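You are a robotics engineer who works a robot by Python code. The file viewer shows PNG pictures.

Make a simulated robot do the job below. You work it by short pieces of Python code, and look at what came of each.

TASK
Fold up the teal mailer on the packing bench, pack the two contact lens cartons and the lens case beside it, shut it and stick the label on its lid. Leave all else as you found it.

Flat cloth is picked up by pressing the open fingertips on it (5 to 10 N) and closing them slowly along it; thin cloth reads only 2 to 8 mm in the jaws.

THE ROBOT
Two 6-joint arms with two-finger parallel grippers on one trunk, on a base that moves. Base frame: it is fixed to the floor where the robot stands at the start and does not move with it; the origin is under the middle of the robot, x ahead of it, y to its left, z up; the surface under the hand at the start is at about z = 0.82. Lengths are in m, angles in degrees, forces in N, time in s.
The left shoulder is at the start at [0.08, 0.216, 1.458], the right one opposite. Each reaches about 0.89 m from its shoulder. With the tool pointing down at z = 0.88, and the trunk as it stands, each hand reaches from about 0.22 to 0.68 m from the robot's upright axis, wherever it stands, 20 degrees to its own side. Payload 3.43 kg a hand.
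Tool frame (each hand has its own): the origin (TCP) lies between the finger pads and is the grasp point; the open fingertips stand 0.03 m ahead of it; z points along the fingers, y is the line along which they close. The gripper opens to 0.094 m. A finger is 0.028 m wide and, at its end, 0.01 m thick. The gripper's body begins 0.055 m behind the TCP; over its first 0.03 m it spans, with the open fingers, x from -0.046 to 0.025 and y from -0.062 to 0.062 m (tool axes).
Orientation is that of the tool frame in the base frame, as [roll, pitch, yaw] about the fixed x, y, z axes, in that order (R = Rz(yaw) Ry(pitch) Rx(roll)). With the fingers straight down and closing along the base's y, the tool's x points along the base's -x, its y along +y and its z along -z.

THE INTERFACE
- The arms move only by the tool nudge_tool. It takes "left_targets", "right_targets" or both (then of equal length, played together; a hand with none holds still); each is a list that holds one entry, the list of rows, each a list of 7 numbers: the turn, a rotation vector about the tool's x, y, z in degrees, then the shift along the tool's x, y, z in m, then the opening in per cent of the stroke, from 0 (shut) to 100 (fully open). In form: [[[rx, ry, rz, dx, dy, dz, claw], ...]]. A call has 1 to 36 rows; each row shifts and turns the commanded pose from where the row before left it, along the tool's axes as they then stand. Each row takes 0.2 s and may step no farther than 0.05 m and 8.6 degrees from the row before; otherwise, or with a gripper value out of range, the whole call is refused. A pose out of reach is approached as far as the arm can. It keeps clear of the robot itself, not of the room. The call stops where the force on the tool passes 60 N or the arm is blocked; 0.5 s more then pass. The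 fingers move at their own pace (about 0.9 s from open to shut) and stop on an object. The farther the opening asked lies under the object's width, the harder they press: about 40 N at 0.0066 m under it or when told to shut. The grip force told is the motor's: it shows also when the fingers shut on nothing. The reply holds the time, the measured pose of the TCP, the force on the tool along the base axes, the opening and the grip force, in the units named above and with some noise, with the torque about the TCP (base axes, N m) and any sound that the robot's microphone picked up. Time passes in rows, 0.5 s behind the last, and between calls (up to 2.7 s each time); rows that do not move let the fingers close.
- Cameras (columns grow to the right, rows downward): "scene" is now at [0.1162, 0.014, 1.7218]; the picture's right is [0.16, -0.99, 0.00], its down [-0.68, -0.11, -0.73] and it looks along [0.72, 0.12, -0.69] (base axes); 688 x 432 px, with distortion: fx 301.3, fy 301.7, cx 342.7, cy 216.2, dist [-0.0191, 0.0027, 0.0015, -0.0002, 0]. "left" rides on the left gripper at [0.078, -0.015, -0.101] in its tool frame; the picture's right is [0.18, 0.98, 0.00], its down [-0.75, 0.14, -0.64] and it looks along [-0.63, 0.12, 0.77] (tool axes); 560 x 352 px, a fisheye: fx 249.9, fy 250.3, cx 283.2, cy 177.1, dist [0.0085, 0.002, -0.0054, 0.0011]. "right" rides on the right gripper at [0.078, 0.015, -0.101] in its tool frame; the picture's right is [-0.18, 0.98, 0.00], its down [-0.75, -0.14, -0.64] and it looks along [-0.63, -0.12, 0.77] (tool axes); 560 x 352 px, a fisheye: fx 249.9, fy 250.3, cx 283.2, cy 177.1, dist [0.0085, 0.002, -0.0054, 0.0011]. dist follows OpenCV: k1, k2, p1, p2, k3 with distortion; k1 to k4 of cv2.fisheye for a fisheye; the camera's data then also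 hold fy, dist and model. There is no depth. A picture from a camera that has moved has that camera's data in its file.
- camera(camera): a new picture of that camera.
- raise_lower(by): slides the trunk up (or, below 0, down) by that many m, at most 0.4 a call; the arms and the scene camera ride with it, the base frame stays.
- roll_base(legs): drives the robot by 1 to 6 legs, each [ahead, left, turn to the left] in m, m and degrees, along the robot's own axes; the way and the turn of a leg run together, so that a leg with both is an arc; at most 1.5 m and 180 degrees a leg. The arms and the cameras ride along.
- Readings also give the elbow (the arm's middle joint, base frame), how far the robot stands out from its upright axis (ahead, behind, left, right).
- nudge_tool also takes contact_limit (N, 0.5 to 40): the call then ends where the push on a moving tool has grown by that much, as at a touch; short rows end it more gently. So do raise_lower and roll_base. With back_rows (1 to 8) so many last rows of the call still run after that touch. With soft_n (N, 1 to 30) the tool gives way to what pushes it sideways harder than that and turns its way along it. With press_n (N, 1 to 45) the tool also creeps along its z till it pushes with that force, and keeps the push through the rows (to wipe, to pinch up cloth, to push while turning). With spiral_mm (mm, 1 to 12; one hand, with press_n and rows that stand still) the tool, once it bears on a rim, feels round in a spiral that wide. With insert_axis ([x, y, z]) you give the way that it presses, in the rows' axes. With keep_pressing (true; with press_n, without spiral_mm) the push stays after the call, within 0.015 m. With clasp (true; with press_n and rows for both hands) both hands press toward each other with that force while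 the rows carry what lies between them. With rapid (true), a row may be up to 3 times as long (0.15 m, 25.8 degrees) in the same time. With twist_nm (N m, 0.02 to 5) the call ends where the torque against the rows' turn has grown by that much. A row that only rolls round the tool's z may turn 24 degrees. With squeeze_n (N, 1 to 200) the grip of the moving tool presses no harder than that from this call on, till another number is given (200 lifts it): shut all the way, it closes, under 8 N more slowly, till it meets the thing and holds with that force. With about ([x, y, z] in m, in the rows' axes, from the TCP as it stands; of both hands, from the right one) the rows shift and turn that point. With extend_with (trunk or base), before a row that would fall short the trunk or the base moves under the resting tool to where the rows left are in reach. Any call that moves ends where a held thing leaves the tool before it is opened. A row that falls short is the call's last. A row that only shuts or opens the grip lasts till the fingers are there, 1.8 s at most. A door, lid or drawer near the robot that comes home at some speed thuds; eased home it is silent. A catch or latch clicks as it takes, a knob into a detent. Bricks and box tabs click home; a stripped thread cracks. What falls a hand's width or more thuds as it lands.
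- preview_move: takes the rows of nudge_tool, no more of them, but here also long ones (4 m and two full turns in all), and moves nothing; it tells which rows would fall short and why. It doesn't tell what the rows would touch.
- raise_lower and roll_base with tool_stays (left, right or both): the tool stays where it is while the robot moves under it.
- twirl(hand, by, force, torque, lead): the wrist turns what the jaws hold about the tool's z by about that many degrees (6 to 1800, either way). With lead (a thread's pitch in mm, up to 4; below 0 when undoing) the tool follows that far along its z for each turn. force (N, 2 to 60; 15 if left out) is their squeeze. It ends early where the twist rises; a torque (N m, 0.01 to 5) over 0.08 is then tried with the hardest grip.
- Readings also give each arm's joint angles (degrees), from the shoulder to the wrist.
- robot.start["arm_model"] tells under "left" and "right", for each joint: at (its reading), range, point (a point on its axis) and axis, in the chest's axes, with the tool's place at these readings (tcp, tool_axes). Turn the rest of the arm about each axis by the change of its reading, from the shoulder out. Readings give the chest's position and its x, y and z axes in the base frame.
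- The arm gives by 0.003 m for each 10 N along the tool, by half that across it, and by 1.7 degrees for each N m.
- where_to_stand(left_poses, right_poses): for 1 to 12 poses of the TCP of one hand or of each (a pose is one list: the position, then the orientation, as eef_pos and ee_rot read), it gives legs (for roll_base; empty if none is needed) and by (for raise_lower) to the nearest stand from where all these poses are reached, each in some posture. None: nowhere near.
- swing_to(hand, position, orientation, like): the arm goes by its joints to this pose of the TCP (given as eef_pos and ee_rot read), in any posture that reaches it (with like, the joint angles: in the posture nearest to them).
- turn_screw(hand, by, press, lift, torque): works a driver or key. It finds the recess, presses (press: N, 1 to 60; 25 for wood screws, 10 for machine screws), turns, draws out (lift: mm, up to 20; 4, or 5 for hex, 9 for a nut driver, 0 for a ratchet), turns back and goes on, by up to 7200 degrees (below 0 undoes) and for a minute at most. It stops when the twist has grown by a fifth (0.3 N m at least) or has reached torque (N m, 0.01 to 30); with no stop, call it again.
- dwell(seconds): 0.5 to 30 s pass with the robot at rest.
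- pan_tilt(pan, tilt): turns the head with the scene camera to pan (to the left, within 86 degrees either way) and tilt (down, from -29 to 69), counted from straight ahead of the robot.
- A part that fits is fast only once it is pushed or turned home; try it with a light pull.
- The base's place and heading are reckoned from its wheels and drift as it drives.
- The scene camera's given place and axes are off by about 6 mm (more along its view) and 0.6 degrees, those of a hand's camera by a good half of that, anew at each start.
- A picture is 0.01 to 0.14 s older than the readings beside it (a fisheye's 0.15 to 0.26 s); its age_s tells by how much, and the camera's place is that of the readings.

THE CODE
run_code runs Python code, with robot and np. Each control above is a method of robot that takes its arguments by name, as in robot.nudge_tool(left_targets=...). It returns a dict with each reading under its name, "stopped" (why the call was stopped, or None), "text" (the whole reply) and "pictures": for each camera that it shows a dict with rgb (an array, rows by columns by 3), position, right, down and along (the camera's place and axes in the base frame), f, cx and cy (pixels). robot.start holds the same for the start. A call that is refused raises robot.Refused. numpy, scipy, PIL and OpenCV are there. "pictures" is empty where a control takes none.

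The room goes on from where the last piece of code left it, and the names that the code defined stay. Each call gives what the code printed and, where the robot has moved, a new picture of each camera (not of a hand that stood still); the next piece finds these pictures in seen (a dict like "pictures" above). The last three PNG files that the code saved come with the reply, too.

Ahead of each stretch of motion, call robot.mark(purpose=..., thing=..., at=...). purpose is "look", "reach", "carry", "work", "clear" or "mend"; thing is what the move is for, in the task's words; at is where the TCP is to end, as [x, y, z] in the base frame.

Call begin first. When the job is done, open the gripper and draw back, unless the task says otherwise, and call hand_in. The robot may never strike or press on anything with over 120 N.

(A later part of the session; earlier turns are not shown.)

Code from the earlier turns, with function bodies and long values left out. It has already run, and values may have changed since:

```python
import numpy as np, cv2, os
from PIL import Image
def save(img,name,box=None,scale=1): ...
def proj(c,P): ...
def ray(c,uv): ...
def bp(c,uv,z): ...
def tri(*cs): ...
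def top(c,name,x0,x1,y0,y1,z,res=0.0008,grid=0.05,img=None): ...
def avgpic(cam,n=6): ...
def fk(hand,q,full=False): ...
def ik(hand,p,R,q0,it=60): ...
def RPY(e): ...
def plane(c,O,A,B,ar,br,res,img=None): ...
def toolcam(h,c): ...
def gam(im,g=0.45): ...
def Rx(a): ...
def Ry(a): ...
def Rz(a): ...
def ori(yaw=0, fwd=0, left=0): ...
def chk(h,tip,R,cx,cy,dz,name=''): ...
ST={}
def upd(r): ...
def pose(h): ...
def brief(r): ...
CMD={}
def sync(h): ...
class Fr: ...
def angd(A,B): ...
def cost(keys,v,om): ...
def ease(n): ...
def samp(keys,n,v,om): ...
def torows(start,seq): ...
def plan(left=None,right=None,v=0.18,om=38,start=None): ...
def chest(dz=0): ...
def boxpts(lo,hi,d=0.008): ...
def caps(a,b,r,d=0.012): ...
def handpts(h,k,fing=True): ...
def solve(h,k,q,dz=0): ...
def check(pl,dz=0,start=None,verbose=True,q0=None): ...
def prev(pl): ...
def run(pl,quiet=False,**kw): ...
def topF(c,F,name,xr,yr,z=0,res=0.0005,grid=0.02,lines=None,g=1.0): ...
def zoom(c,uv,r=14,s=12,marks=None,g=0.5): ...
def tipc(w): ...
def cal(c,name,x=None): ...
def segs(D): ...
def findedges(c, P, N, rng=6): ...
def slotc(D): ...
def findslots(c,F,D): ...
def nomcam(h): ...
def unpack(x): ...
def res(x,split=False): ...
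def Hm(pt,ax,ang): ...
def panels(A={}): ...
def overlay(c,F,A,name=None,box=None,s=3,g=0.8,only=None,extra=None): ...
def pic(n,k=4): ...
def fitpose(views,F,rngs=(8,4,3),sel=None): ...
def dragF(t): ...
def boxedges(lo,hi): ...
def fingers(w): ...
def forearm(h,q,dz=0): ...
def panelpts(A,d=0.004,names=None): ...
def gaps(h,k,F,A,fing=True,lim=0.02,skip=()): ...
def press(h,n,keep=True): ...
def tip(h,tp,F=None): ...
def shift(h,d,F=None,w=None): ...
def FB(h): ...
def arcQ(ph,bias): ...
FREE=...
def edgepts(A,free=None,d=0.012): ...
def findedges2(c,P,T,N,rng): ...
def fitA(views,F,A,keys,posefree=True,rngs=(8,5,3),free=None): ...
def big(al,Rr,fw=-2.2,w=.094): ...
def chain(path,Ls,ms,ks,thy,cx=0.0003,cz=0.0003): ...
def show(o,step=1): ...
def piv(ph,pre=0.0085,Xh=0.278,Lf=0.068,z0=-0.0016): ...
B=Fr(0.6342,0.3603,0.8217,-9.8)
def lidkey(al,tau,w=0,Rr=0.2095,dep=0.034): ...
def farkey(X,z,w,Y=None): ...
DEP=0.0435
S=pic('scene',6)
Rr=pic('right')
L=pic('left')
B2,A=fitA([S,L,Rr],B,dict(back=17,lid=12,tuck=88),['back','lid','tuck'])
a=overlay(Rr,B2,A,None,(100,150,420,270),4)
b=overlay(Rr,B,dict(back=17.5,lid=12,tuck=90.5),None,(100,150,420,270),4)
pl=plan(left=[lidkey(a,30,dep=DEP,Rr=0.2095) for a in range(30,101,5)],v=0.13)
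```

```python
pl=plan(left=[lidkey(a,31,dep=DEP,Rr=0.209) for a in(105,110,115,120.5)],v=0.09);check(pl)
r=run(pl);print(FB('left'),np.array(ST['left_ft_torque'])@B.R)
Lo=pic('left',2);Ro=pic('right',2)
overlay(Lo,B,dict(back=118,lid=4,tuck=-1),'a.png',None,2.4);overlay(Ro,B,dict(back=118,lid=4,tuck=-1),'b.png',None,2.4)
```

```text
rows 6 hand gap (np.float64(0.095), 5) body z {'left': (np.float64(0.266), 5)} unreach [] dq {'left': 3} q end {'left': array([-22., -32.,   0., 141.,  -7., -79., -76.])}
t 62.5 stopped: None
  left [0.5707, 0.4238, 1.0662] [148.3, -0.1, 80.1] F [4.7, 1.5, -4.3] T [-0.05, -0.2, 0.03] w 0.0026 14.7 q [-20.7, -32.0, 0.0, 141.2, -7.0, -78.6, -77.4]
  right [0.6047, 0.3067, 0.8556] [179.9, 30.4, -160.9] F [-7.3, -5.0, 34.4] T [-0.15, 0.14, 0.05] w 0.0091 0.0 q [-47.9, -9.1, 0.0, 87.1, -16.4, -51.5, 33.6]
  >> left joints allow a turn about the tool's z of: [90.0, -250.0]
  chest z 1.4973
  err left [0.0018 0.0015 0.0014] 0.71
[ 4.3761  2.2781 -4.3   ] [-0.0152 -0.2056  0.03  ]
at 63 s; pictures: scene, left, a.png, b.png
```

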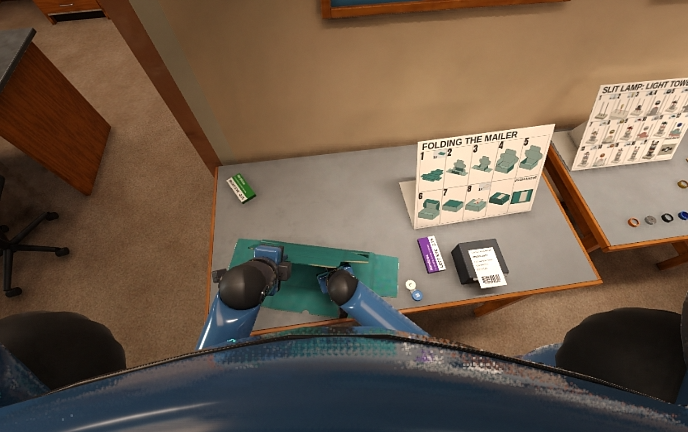

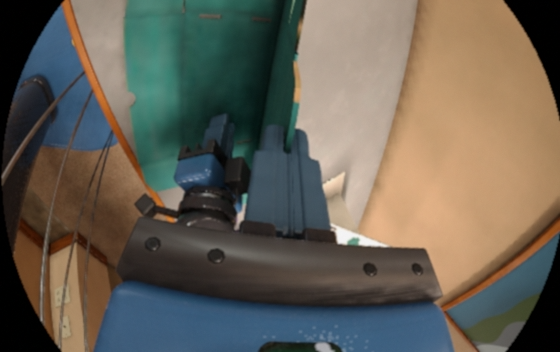

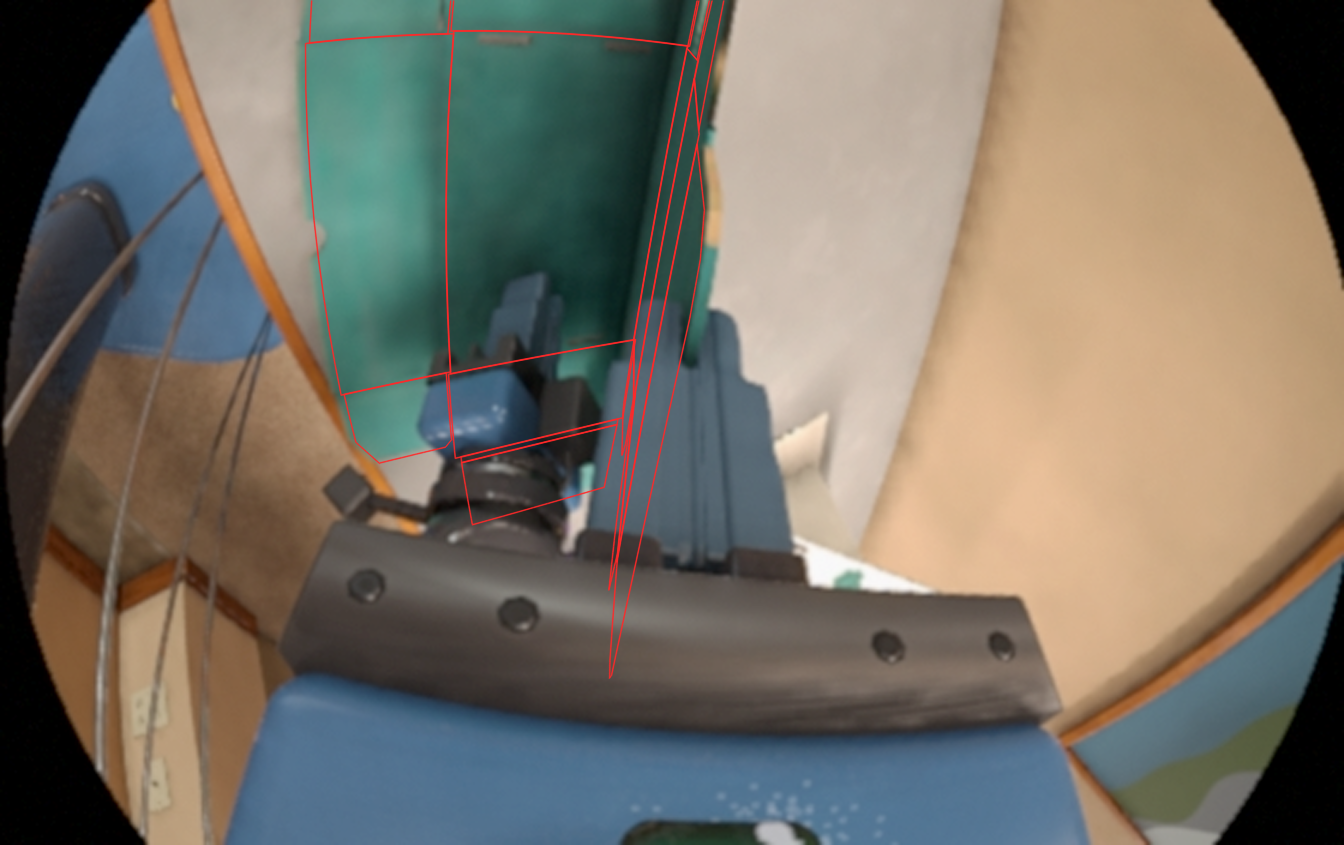

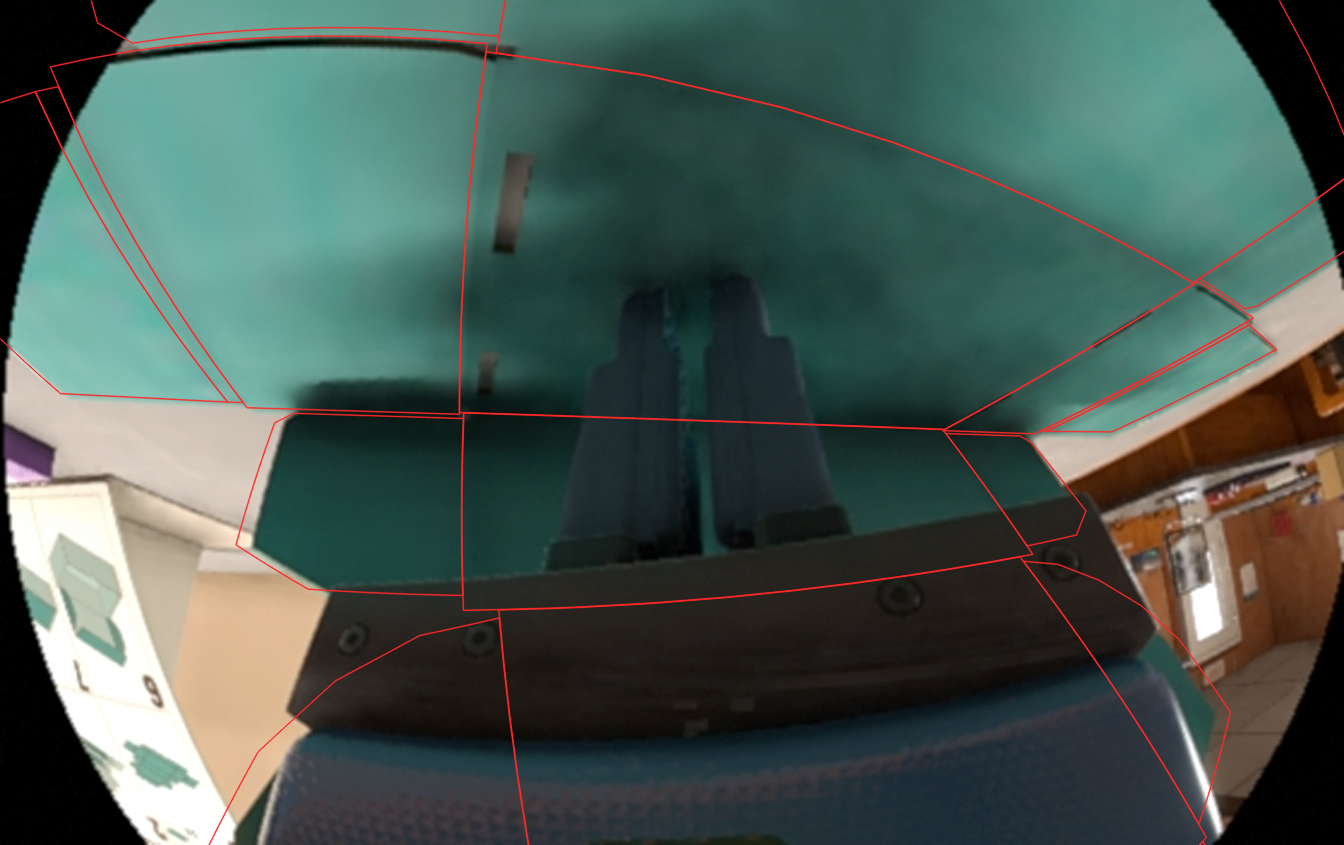

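```python
ks=[lidkey(112,31,0,dep=DEP,Rr=.2085),lidkey(104,31,0.0,dep=DEP,Rr=.208),lidkey(97,29,0.02,dep=DEP,Rr=.208),lidkey(94,27,0.06,dep=DEP,Rr=.208)]
pl=plan(left=ks,v=0.1);check(pl)
robot.mark(purpose="clear",thing="teal mailer",at=[float(v) for v in ks[-1][0]])
r=run(pl);print(FB('left'))
```

```text
rows 8 hand gap (np.float64(0.098), 0) body z {'left': (np.float64(0.27), 0)} unreach [] dq {'left': 4} q end {'left': array([-16., -10.,   0., 133.,  -4., -96., -83.])}
t 64.9 stopped: None
  left [0.6632, 0.4068, 1.0954] [153.0, -0.2, 80.0] F [-0.1, 0.7, 0.2] T [-0.01, -0.01, 0.0] w 0.0602 0.2 q [-15.2, -10.1, 0.0, 133.2, -3.6, -96.3, -83.6]
  right [0.6047, 0.3067, 0.8556] [179.8, 30.4, -160.8] F [-7.2, -4.1, 33.3] T [-0.15, 0.1, 0.03] w 0.0091 0.1 q [-47.9, -9.0, 0.0, 87.0, -16.4, -51.4, 33.6]
  >> left joints allow a turn about the tool's z of: [80.0, -250.0]
  chest z 1.4971
  err left [-0.0003  0.0008  0.0007] 0.28
[-0.2177  0.6728  0.2   ]
at 65 s; pictures: scene, left
```

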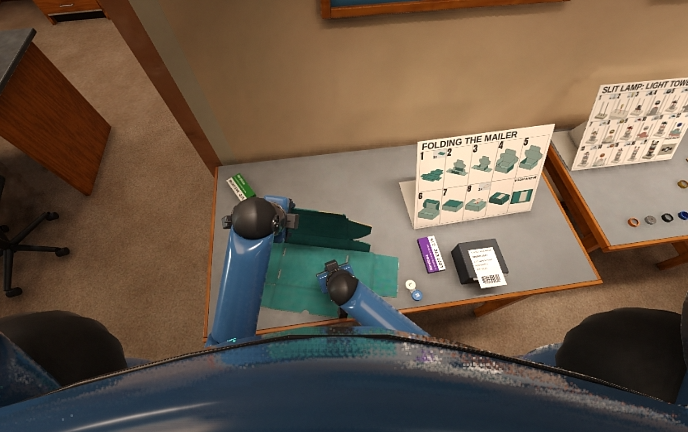

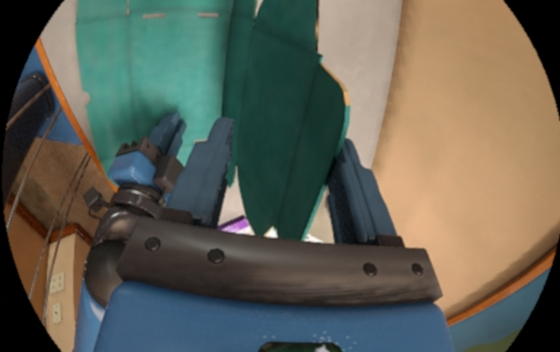

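```python
S=pic('scene',6);Rr=pic('right');L=pic('left')
B2,A=fitA([S,L,Rr],B,dict(back=88,lid=0,tuck=25),['back','lid','tuck'])
overlay(L,B2,A,'a.png',None,2.4);overlay(Rr,B2,A,'b.png',None,2.4);overlay(S,B2,A,'c.png',(200,170,440,345),5.5)
```

```text
n [57, 38, 40] rms 0.67 Fr(0.6357,0.3618,0.8217,-9.80) {'back': 85.9, 'lid': 5.9, 'tuck': 15.1}
at 65 s; pictures: a.png, b.png, c.png
```

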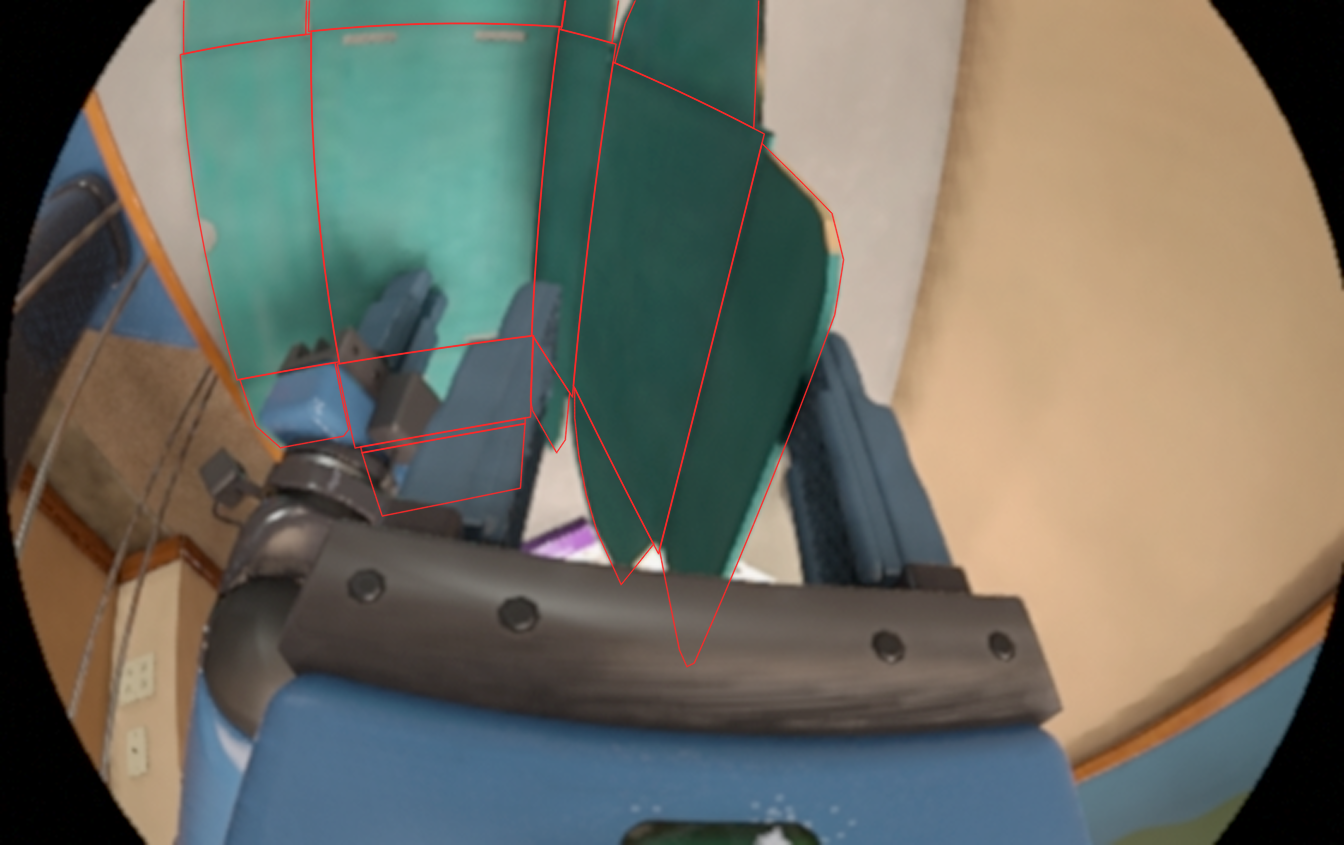

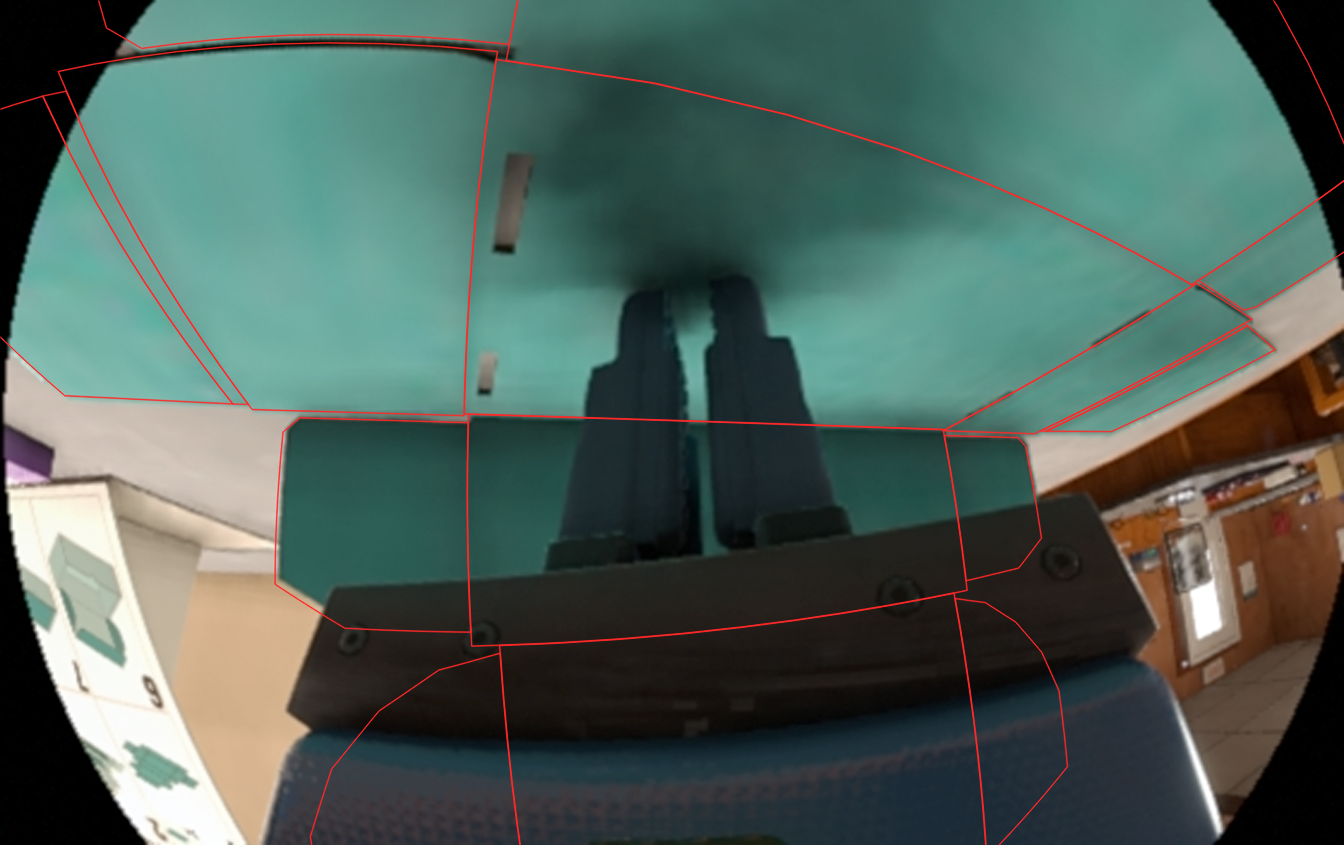

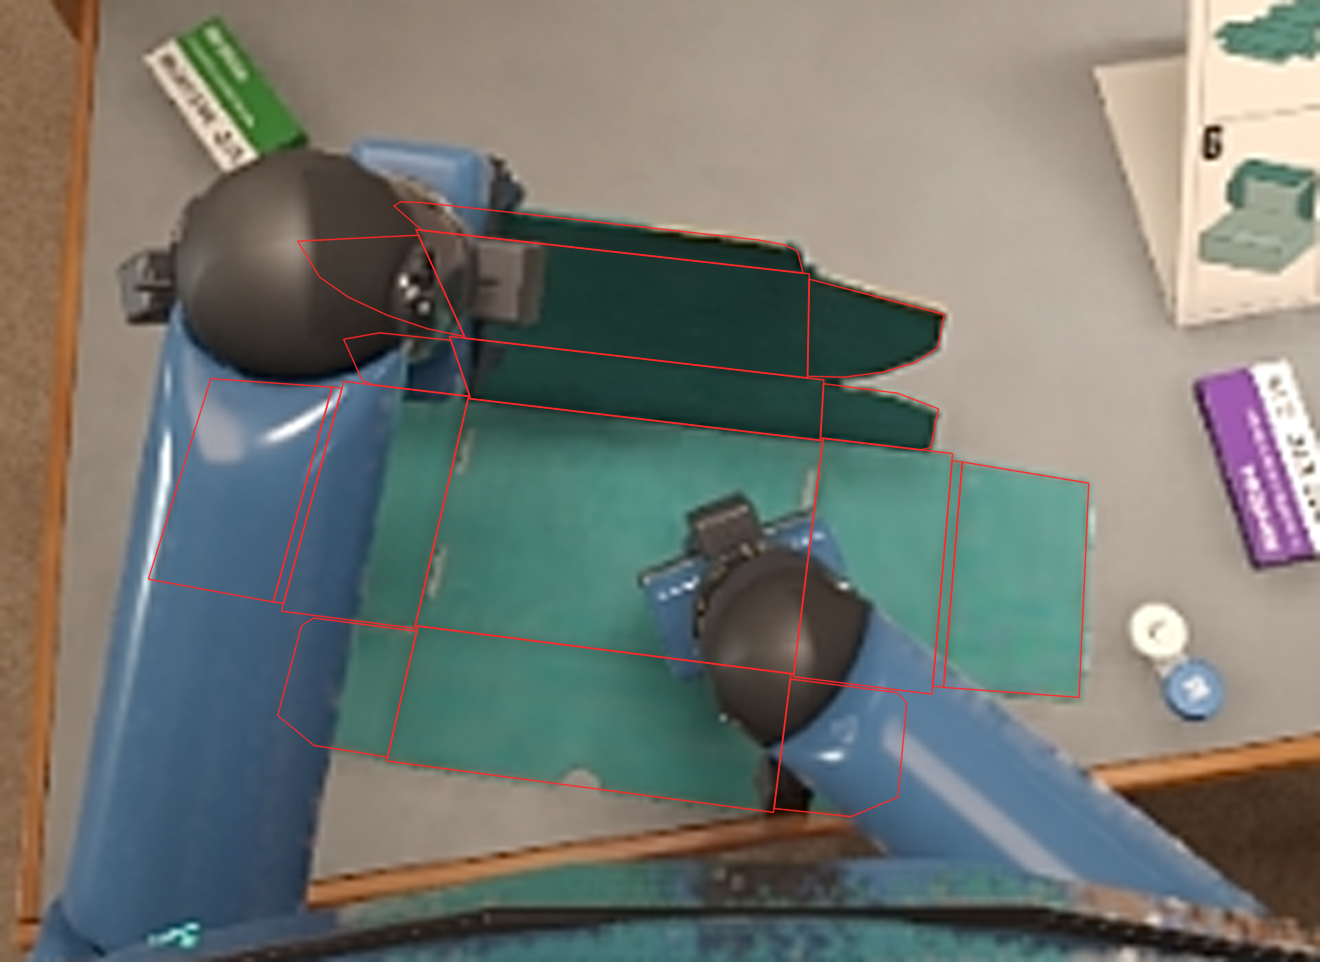

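```python
ks=[lidkey(91,25,0.094,dep=DEP+0.002,Rr=.209)]
r=run(plan(left=ks,v=0.05))
```

```text
t 65.9 stopped: None
  left [0.6748, 0.4056, 1.1] [155.0, 0.1, 79.9] F [0.0, -0.5, 0.0] T [0.01, 0.0, 0.0] w 0.0937 0.0 q [-14.5, -6.7, 0.0, 131.5, -2.9, -100.0, -84.2]
  right [0.6047, 0.3067, 0.8556] [179.8, 30.4, -160.8] F [-5.9, -5.0, 33.6] T [-0.15, 0.11, 0.03] w 0.0091 0.0 q [-47.9, -9.0, 0.0, 87.0, -16.5, -51.4, 33.6]
  >> left joints allow a turn about the tool's z of: [80.0, -250.0]
  chest z 1.4971
  err left [-0.0009  0.0017  0.0009] 0.32
at 66 s; pictures: scene, left
```

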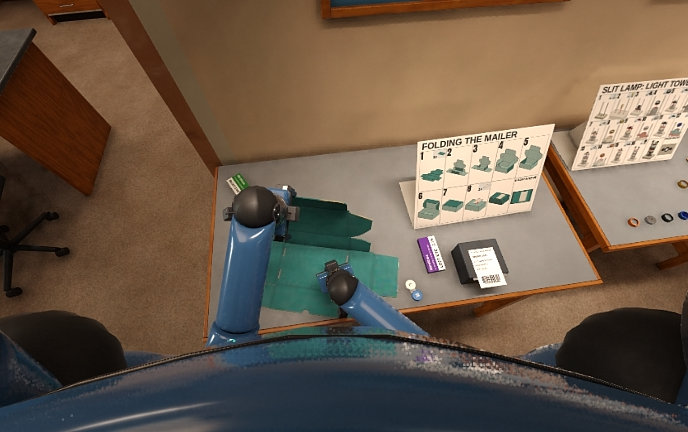

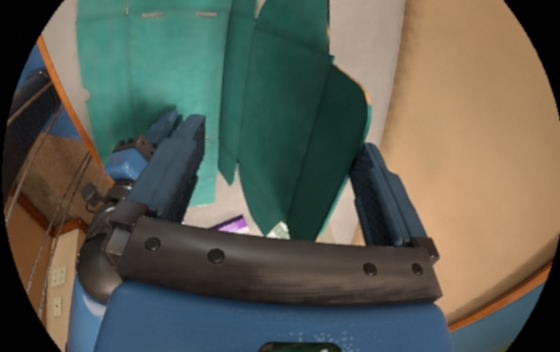

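```python
S=pic('scene',6);Rr=pic('right');L=pic('left')
B2,A=fitA([S,L,Rr],B,dict(back=84,lid=5,tuck=15),['back','lid','tuck'])
overlay(L,B2,A,'a.png',None,2.4)
```

```text
n [54, 51, 40] rms 0.6 Fr(0.6355,0.3612,0.8217,-9.88) {'back': 80.1, 'lid': 4.3, 'tuck': 20.1}
at 66 s; pictures: a.png
```

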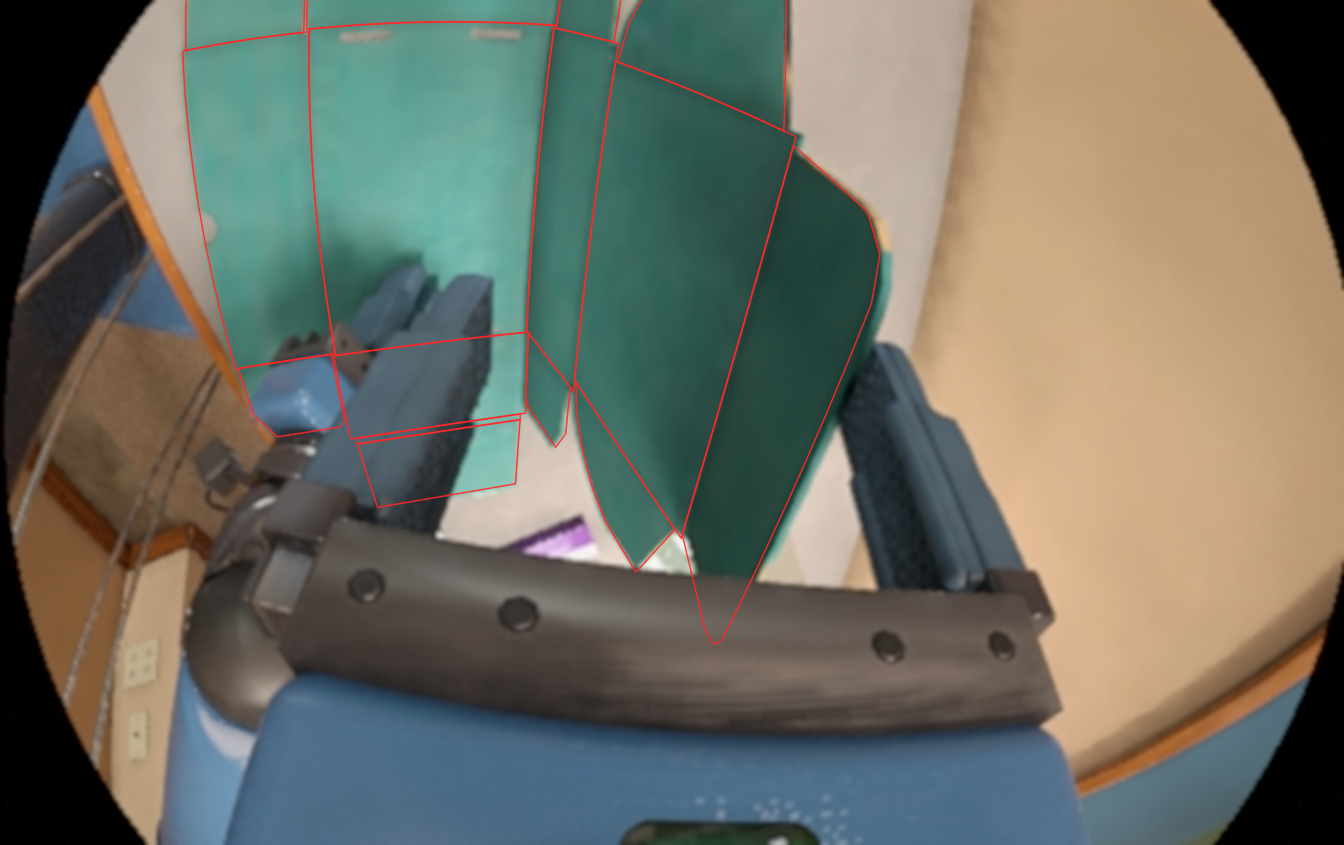

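```python
ks=[lidkey(83,20,0.094,dep=DEP-0.008,Rr=.209)]
pl=plan(left=ks,v=0.08);check(pl);r=run(pl)
```

```text
rows 3 hand gap (np.float64(0.123), 0) body z {'left': (np.float64(0.305), 2)} unreach [] dq {'left': 3} q end {'left': array([ -14.,    2.,    0.,  122.,   -2., -104.,  -85.])}
t 66.9 stopped: None
  left [0.7145, 0.3999, 1.0913] [160.0, 0.2, 80.0] F [0.3, 0.0, 0.6] T [0.01, 0.01, 0.0] w 0.0937 0.0 q [-13.2, 1.8, 0.0, 122.0, -1.7, -104.1, -85.1]
  right [0.6048, 0.3067, 0.8557] [179.8, 30.4, -160.8] F [-6.4, -4.3, 33.0] T [-0.14, 0.13, 0.03] w 0.0091 0.0 q [-47.9, -9.0, 0.0, 87.0, -16.4, -51.4, 33.6]
  >> left joints allow a turn about the tool's z of: [80.0, -250.0]
  chest z 1.4984
  err left [0.0008 0.0026 0.0006] 0.28
at 67 s; pictures: scene, left
```

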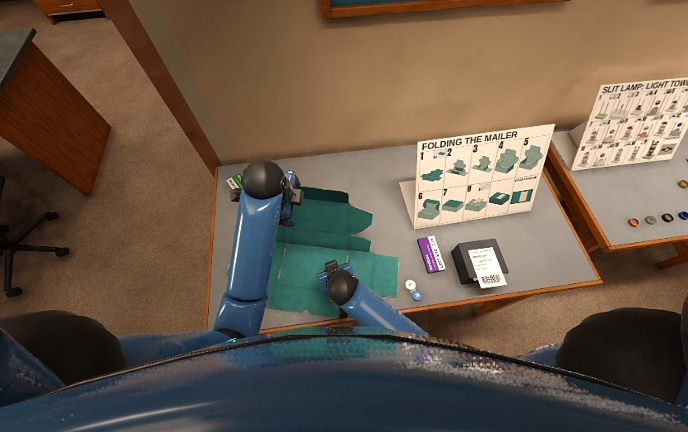

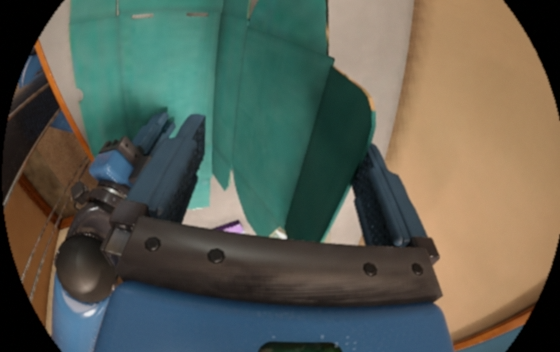

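```python
S=pic('scene',6);Rr=pic('right');L=pic('left')
B2,A=fitA([S,L,Rr],B,dict(back=77,lid=4,tuck=20),['back','lid','tuck'])
overlay(L,B2,A,'a.png',None,2.4)
```

```text
n [57, 46, 41] rms 0.65 Fr(0.6361,0.3613,0.8217,-9.89) {'back': 73.2, 'lid': 3.3, 'tuck': 29.4}
at 67 s; pictures: a.png
```

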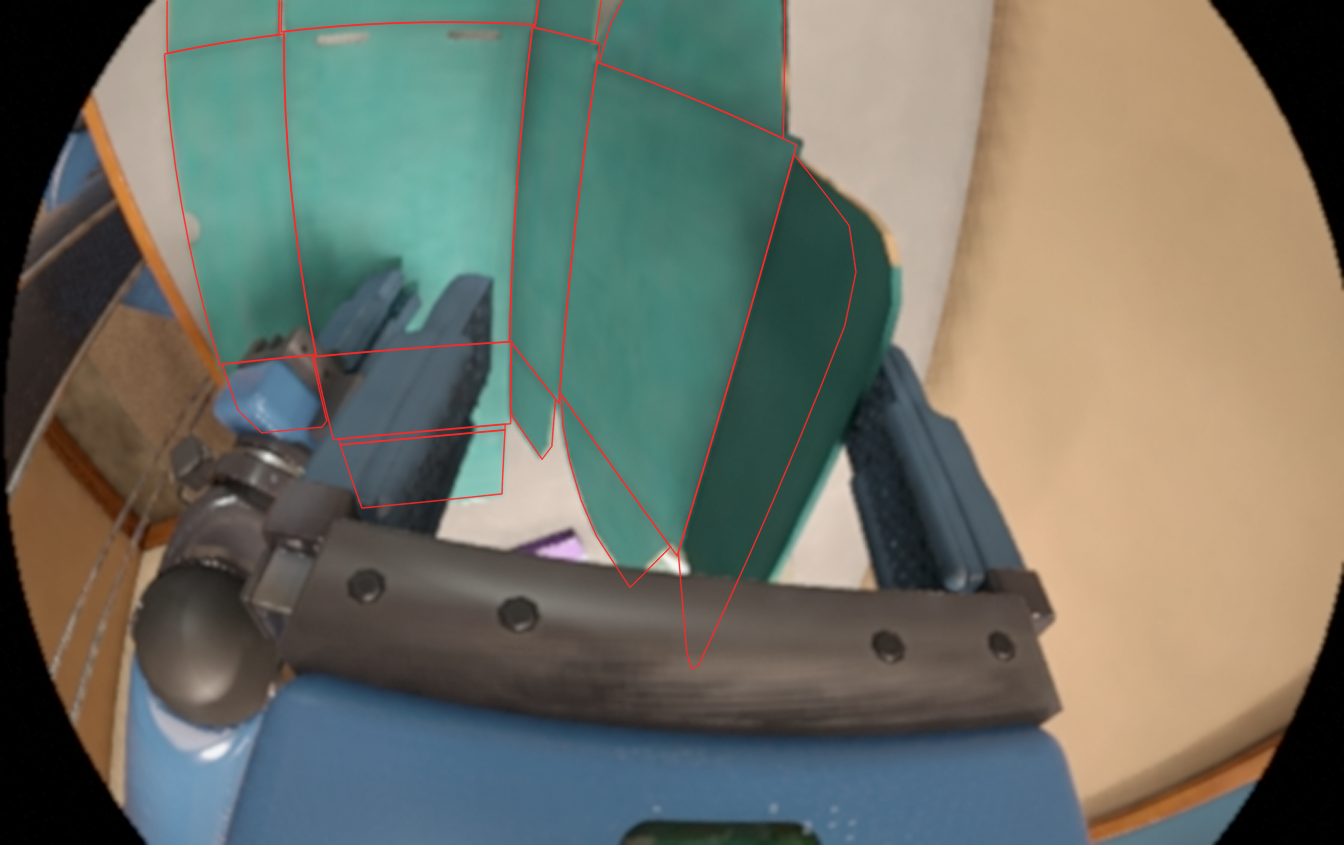

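```python
B=Fr(0.6353,0.3612,0.8217,-9.85)
ks=[lidkey(81,19,0.06,dep=DEP-0.005,Rr=.209),lidkey(83,18,0.025,dep=DEP-0.001,Rr=.209),lidkey(85,18,0.008,dep=DEP,Rr=.209)]
pl=plan(left=ks,v=0.06);pl['left']+=[lidkey(85,18,0,dep=DEP,Rr=.209)];check(pl)
robot.mark(purpose="work",thing="teal mailer",at=[float(v) for v in lidkey(122,31,dep=DEP)[0]])
r=run(pl);print(FB('left'))
```

```text
rows 7 hand gap (np.float64(0.137), 0) body z {'left': (np.float64(0.306), 0)} unreach [] dq {'left': 1} q end {'left': array([ -13.,    3.,    0.,  123.,   -2., -108.,  -85.])}
t 73.2 stopped: None
  left [0.7075, 0.4007, 1.1008] [161.8, -0.2, 80.2] F [-0.1, -0.6, -0.1] T [-0.02, 0.0, 0.06] w 0.002 29.8 q [-13.3, 2.5, 0.0, 123.5, -2.0, -108.0, -85.2]
  right [0.6049, 0.3068, 0.8556] [179.8, 30.4, -160.8] F [-6.3, -4.3, 33.2] T [-0.09, 0.07, -0.01] w 0.0091 0.0 q [-47.9, -9.0, 0.0, 87.0, -16.5, -51.3, 33.7]
  >> left joints allow a turn about the tool's z of: [80.0, -250.0]
  chest z 1.4983
  err left [0.0001 0.0013 0.001 ] 0.29
[ 0.0041 -0.6083 -0.1   ]
at 73 s; pictures: scene, left
```

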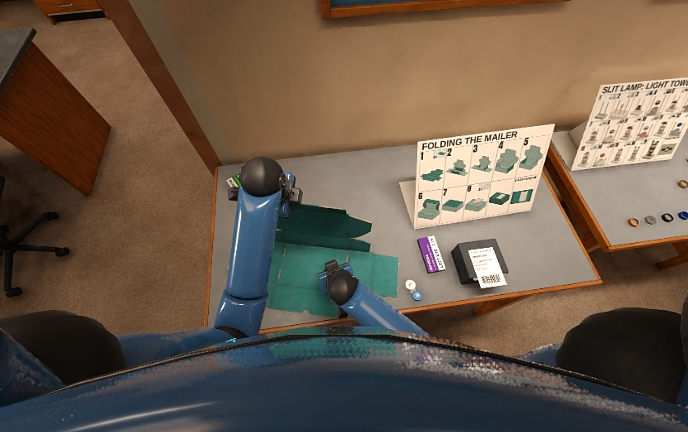

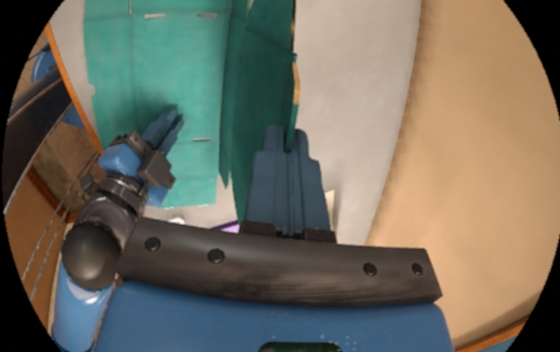

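```python
def Mhinge(h,X,Z=0):
    p=B.inv(pose(h)[0]);F=FB(h);T=np.array(ST[h+'_ft_torque'])@B.R
    return round(T[1]+(p[2]-Z)*F[0]-(p[0]-X)*F[2],3)
ks=[lidkey(a,t,dep=DEP,Rr=r_) for a,t,r_ in((90,20,.21),(97,23,.211),(104,26,.211),(111,28,.2105),(118,30,.2105),(123,31,.21))]
pl=plan(left=ks,v=0.12);pl['left']+=[pl['left'][-1]]*3;check(pl)
r=run(pl);print(FB('left'),Mhinge('left',.069))
for i in range(2):
    r=upd(robot.dwell(seconds=1.5));print(FB('left'),Mhinge('left',.069))
```

```text
rows 11 hand gap (np.float64(0.093), 7) body z {'left': (np.float64(0.262), 7)} unreach [] dq {'left': 6} q end {'left': array([-21., -33.,   0., 141.,  -7., -77., -77.])}
t 75.5 stopped: None
  left [0.5627, 0.4254, 1.0614] [148.6, 0.0, 80.3] F [1.6, -1.0, 0.9] T [-0.23, -0.12, -0.24] w 0.0021 17.7 q [-20.7, -33.7, 0.0, 141.2, -6.9, -77.1, -77.0]
  right [0.605, 0.3068, 0.8556] [179.8, 30.6, -160.9] F [-7.2, -4.2, 32.1] T [-0.1, 0.09, 0.01] w 0.0091 0.0 q [-47.9, -9.0, 0.0, 86.9, -16.5, -51.3, 33.7]
  >> left joints allow a turn about the tool's z of: [90.0, -250.0]
  chest z 1.4984
  err left [0.0008 0.0007 0.0006] 0.43
[ 1.7475 -0.7115  0.9   ] 0.398
[ 0.2094 -1.7906  1.7   ] 0.135
[ 0.9381 -0.1416 -0.3   ] 0.026
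at 79 s; pictures: scene, left
```

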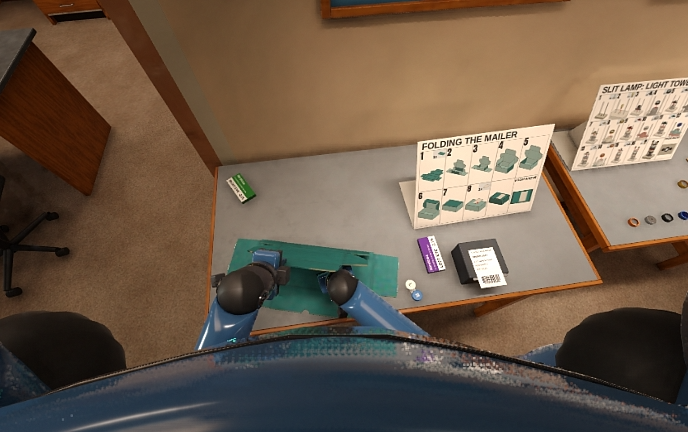

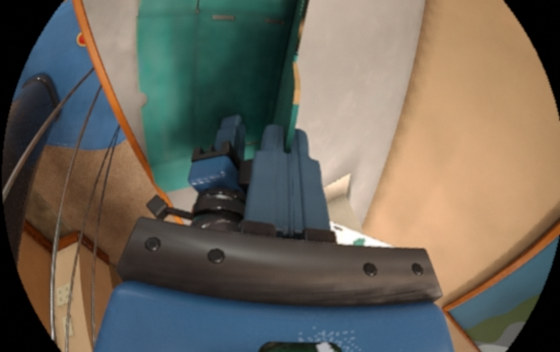

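```python
S=pic('scene',6);Rr=pic('right');L=pic('left');brief(r)
for c in(Ro,Rr): fitA([c],B,dict(back=112,lid=10,tuck=-1),['back'],free={k:FREE[k] for k in('beR','beL','iR','iL')})
B2,A=fitA([S,L,Rr],B,dict(back=112,lid=12,tuck=-1),['back','lid'],free={k:FREE[k] for k in('beR','beL','iR','iL','dR','dL','front')})
overlay(L,B2,A,'a.png',None,2.4);overlay(Rr,B2,A,'b.png',None,2.4)
```

```text
t 78.5 stopped: None
  left [0.5626, 0.4256, 1.0613] [148.7, 0.2, 80.1] F [0.9, -0.3, -0.3] T [-0.26, -0.11, -0.22] w 0.0019 16.9 q [-20.4, -33.7, 0.0, 141.2, -6.5, -77.1, -77.4]
  right [0.605, 0.3069, 0.8556] [179.9, 30.7, -160.9] F [-5.2, -3.8, 33.2] T [-0.12, 0.11, 0.0] w 0.0091 0.1 q [-47.9, -9.0, 0.0, 86.9, -16.5, -51.3, 33.7]
  chest z 1.4978
n [38] rms 0.46 Fr(0.6378,0.3627,0.8217,-9.72) {'back': 116.9}
n [37] rms 0.52 Fr(0.6384,0.3616,0.8217,-9.71) {'back': 121.2}
n [75, 16, 35] rms 0.75 Fr(0.6358,0.3608,0.8217,-9.77) {'back': 110.6, 'lid': 1.8}
at 79 s; pictures: a.png, b.png
```

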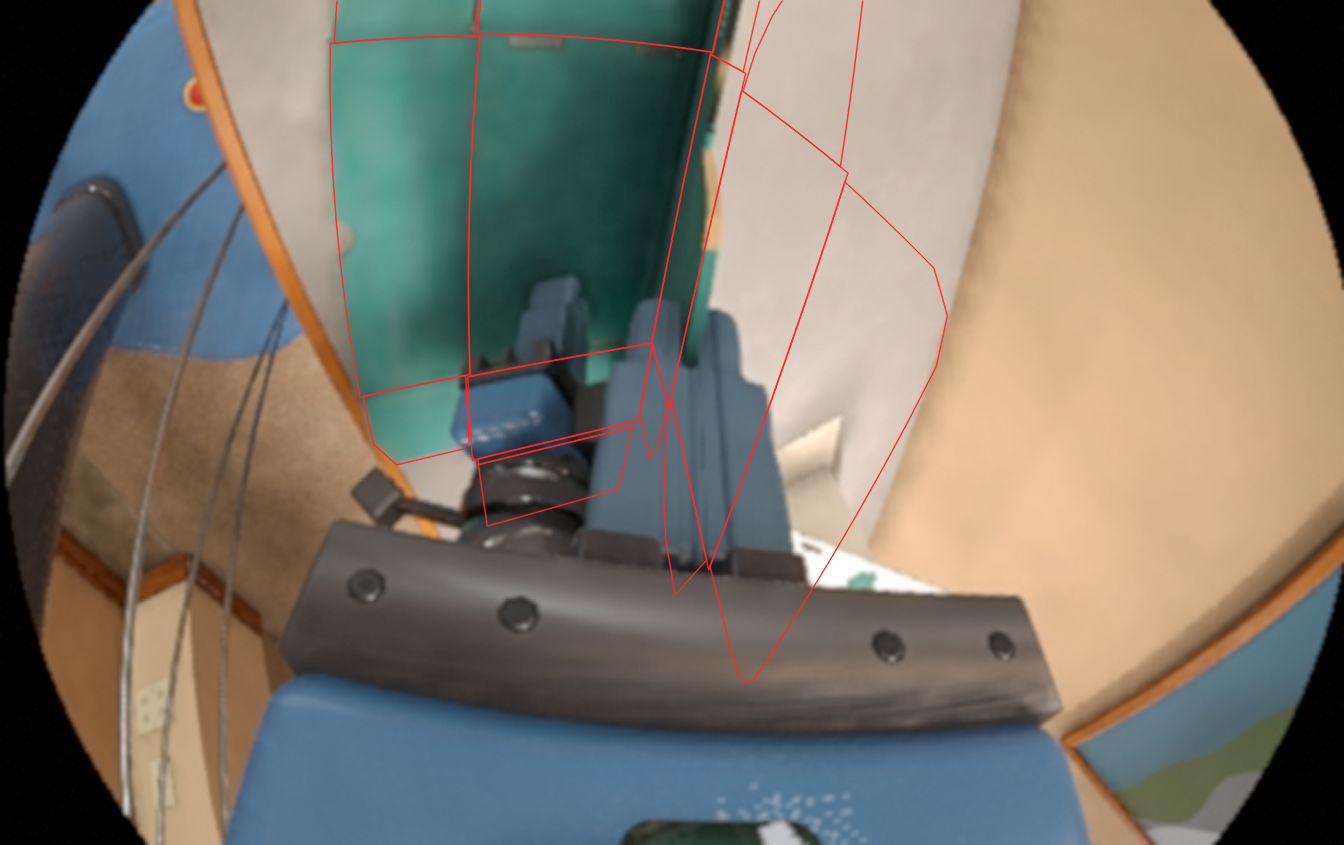

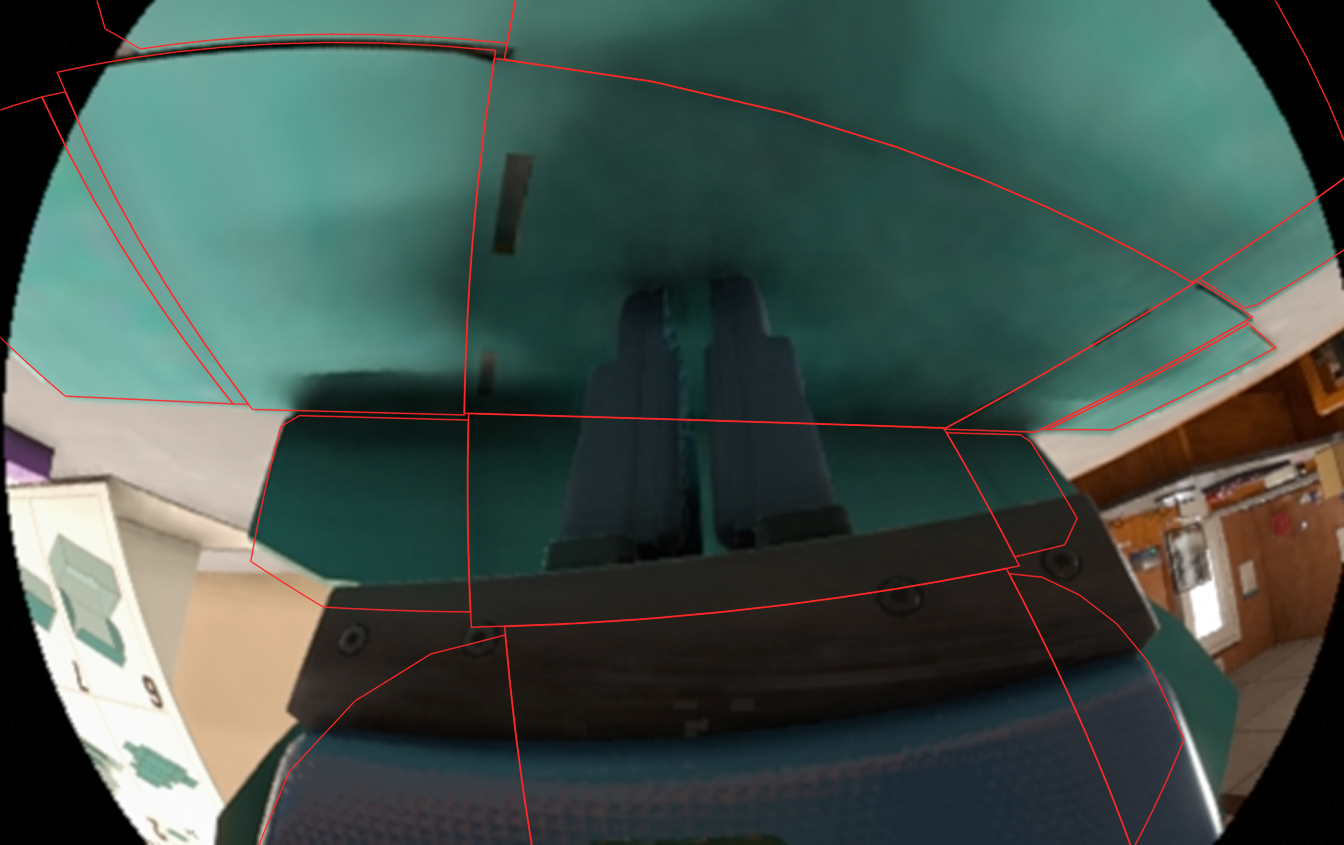

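```python
ks=[lidkey(113,31,0,dep=DEP,Rr=.21),lidkey(104,29,0.0,dep=DEP,Rr=.21),lidkey(97,27,0.04,dep=DEP-.003,Rr=.21),lidkey(92,24,0.094,dep=DEP-.006,Rr=.21)]
pl=plan(left=ks,v=0.1);check(pl)
robot.mark(purpose="clear",thing="teal mailer",at=[float(v) for v in ks[-1][0]])
r=run(pl,squeeze_n=200);print(FB('left'))
```

```text
rows 10 hand gap (np.float64(0.097), 0) body z {'left': (np.float64(0.266), 0)} unreach [] dq {'left': 4} q end {'left': array([ -14.,   -6.,    0.,  130.,   -3., -100.,  -84.])}
t 80.8 stopped: None
  left [0.677, 0.4048, 1.0938] [156.0, -0.2, 79.9] F [0.7, 0.5, 0.3] T [-0.01, 0.01, 0.03] w 0.0935 0.1 q [-14.3, -6.2, 0.0, 130.1, -2.8, -100.2, -84.5]
  right [0.6051, 0.3069, 0.8556] [179.8, 30.4, -160.9] F [-7.2, -4.3, 31.8] T [-0.08, 0.11, 0.03] w 0.0091 0.0 q [-47.9, -9.0, 0.0, 87.0, -16.5, -51.3, 33.7]
  >> left joints allow a turn about the tool's z of: [80.0, -250.0]
  chest z 1.4979
  err left [-0.0006  0.0002  0.0006] 0.32
[0.6041 0.6124 0.3   ]
at 81 s; pictures: scene, left
```

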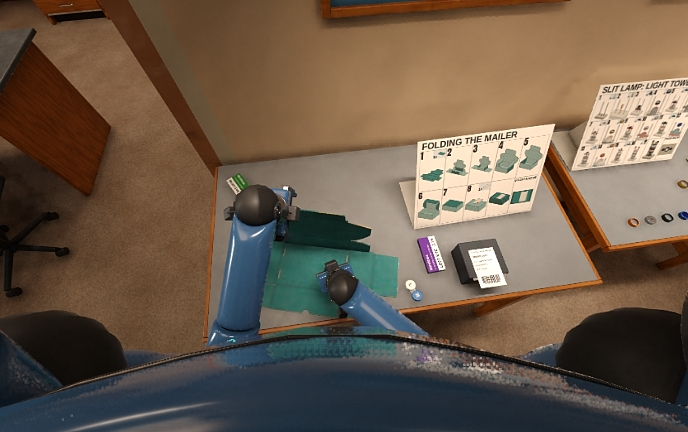

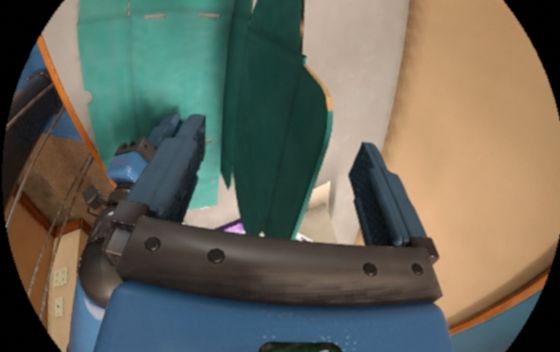

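```python
S=pic('scene',6);Rr=pic('right');L=pic('left')
for b0 in(80,90): B2,A=fitA([S,L,Rr],B,dict(back=b0,lid=3,tuck=15),['back','lid','tuck'])
overlay(L,B2,A,'a.png',None,2.4)
```

```text
n [42, 32, 41] rms 0.72 Fr(0.6354,0.3617,0.8217,-9.87) {'back': 88.3, 'lid': -14.9, 'tuck': 15.0}
n [51, 40, 41] rms 0.65 Fr(0.6355,0.3620,0.8217,-9.93) {'back': 87.9, 'lid': 5.4, 'tuck': 11.5}
at 81 s; pictures: a.png
```

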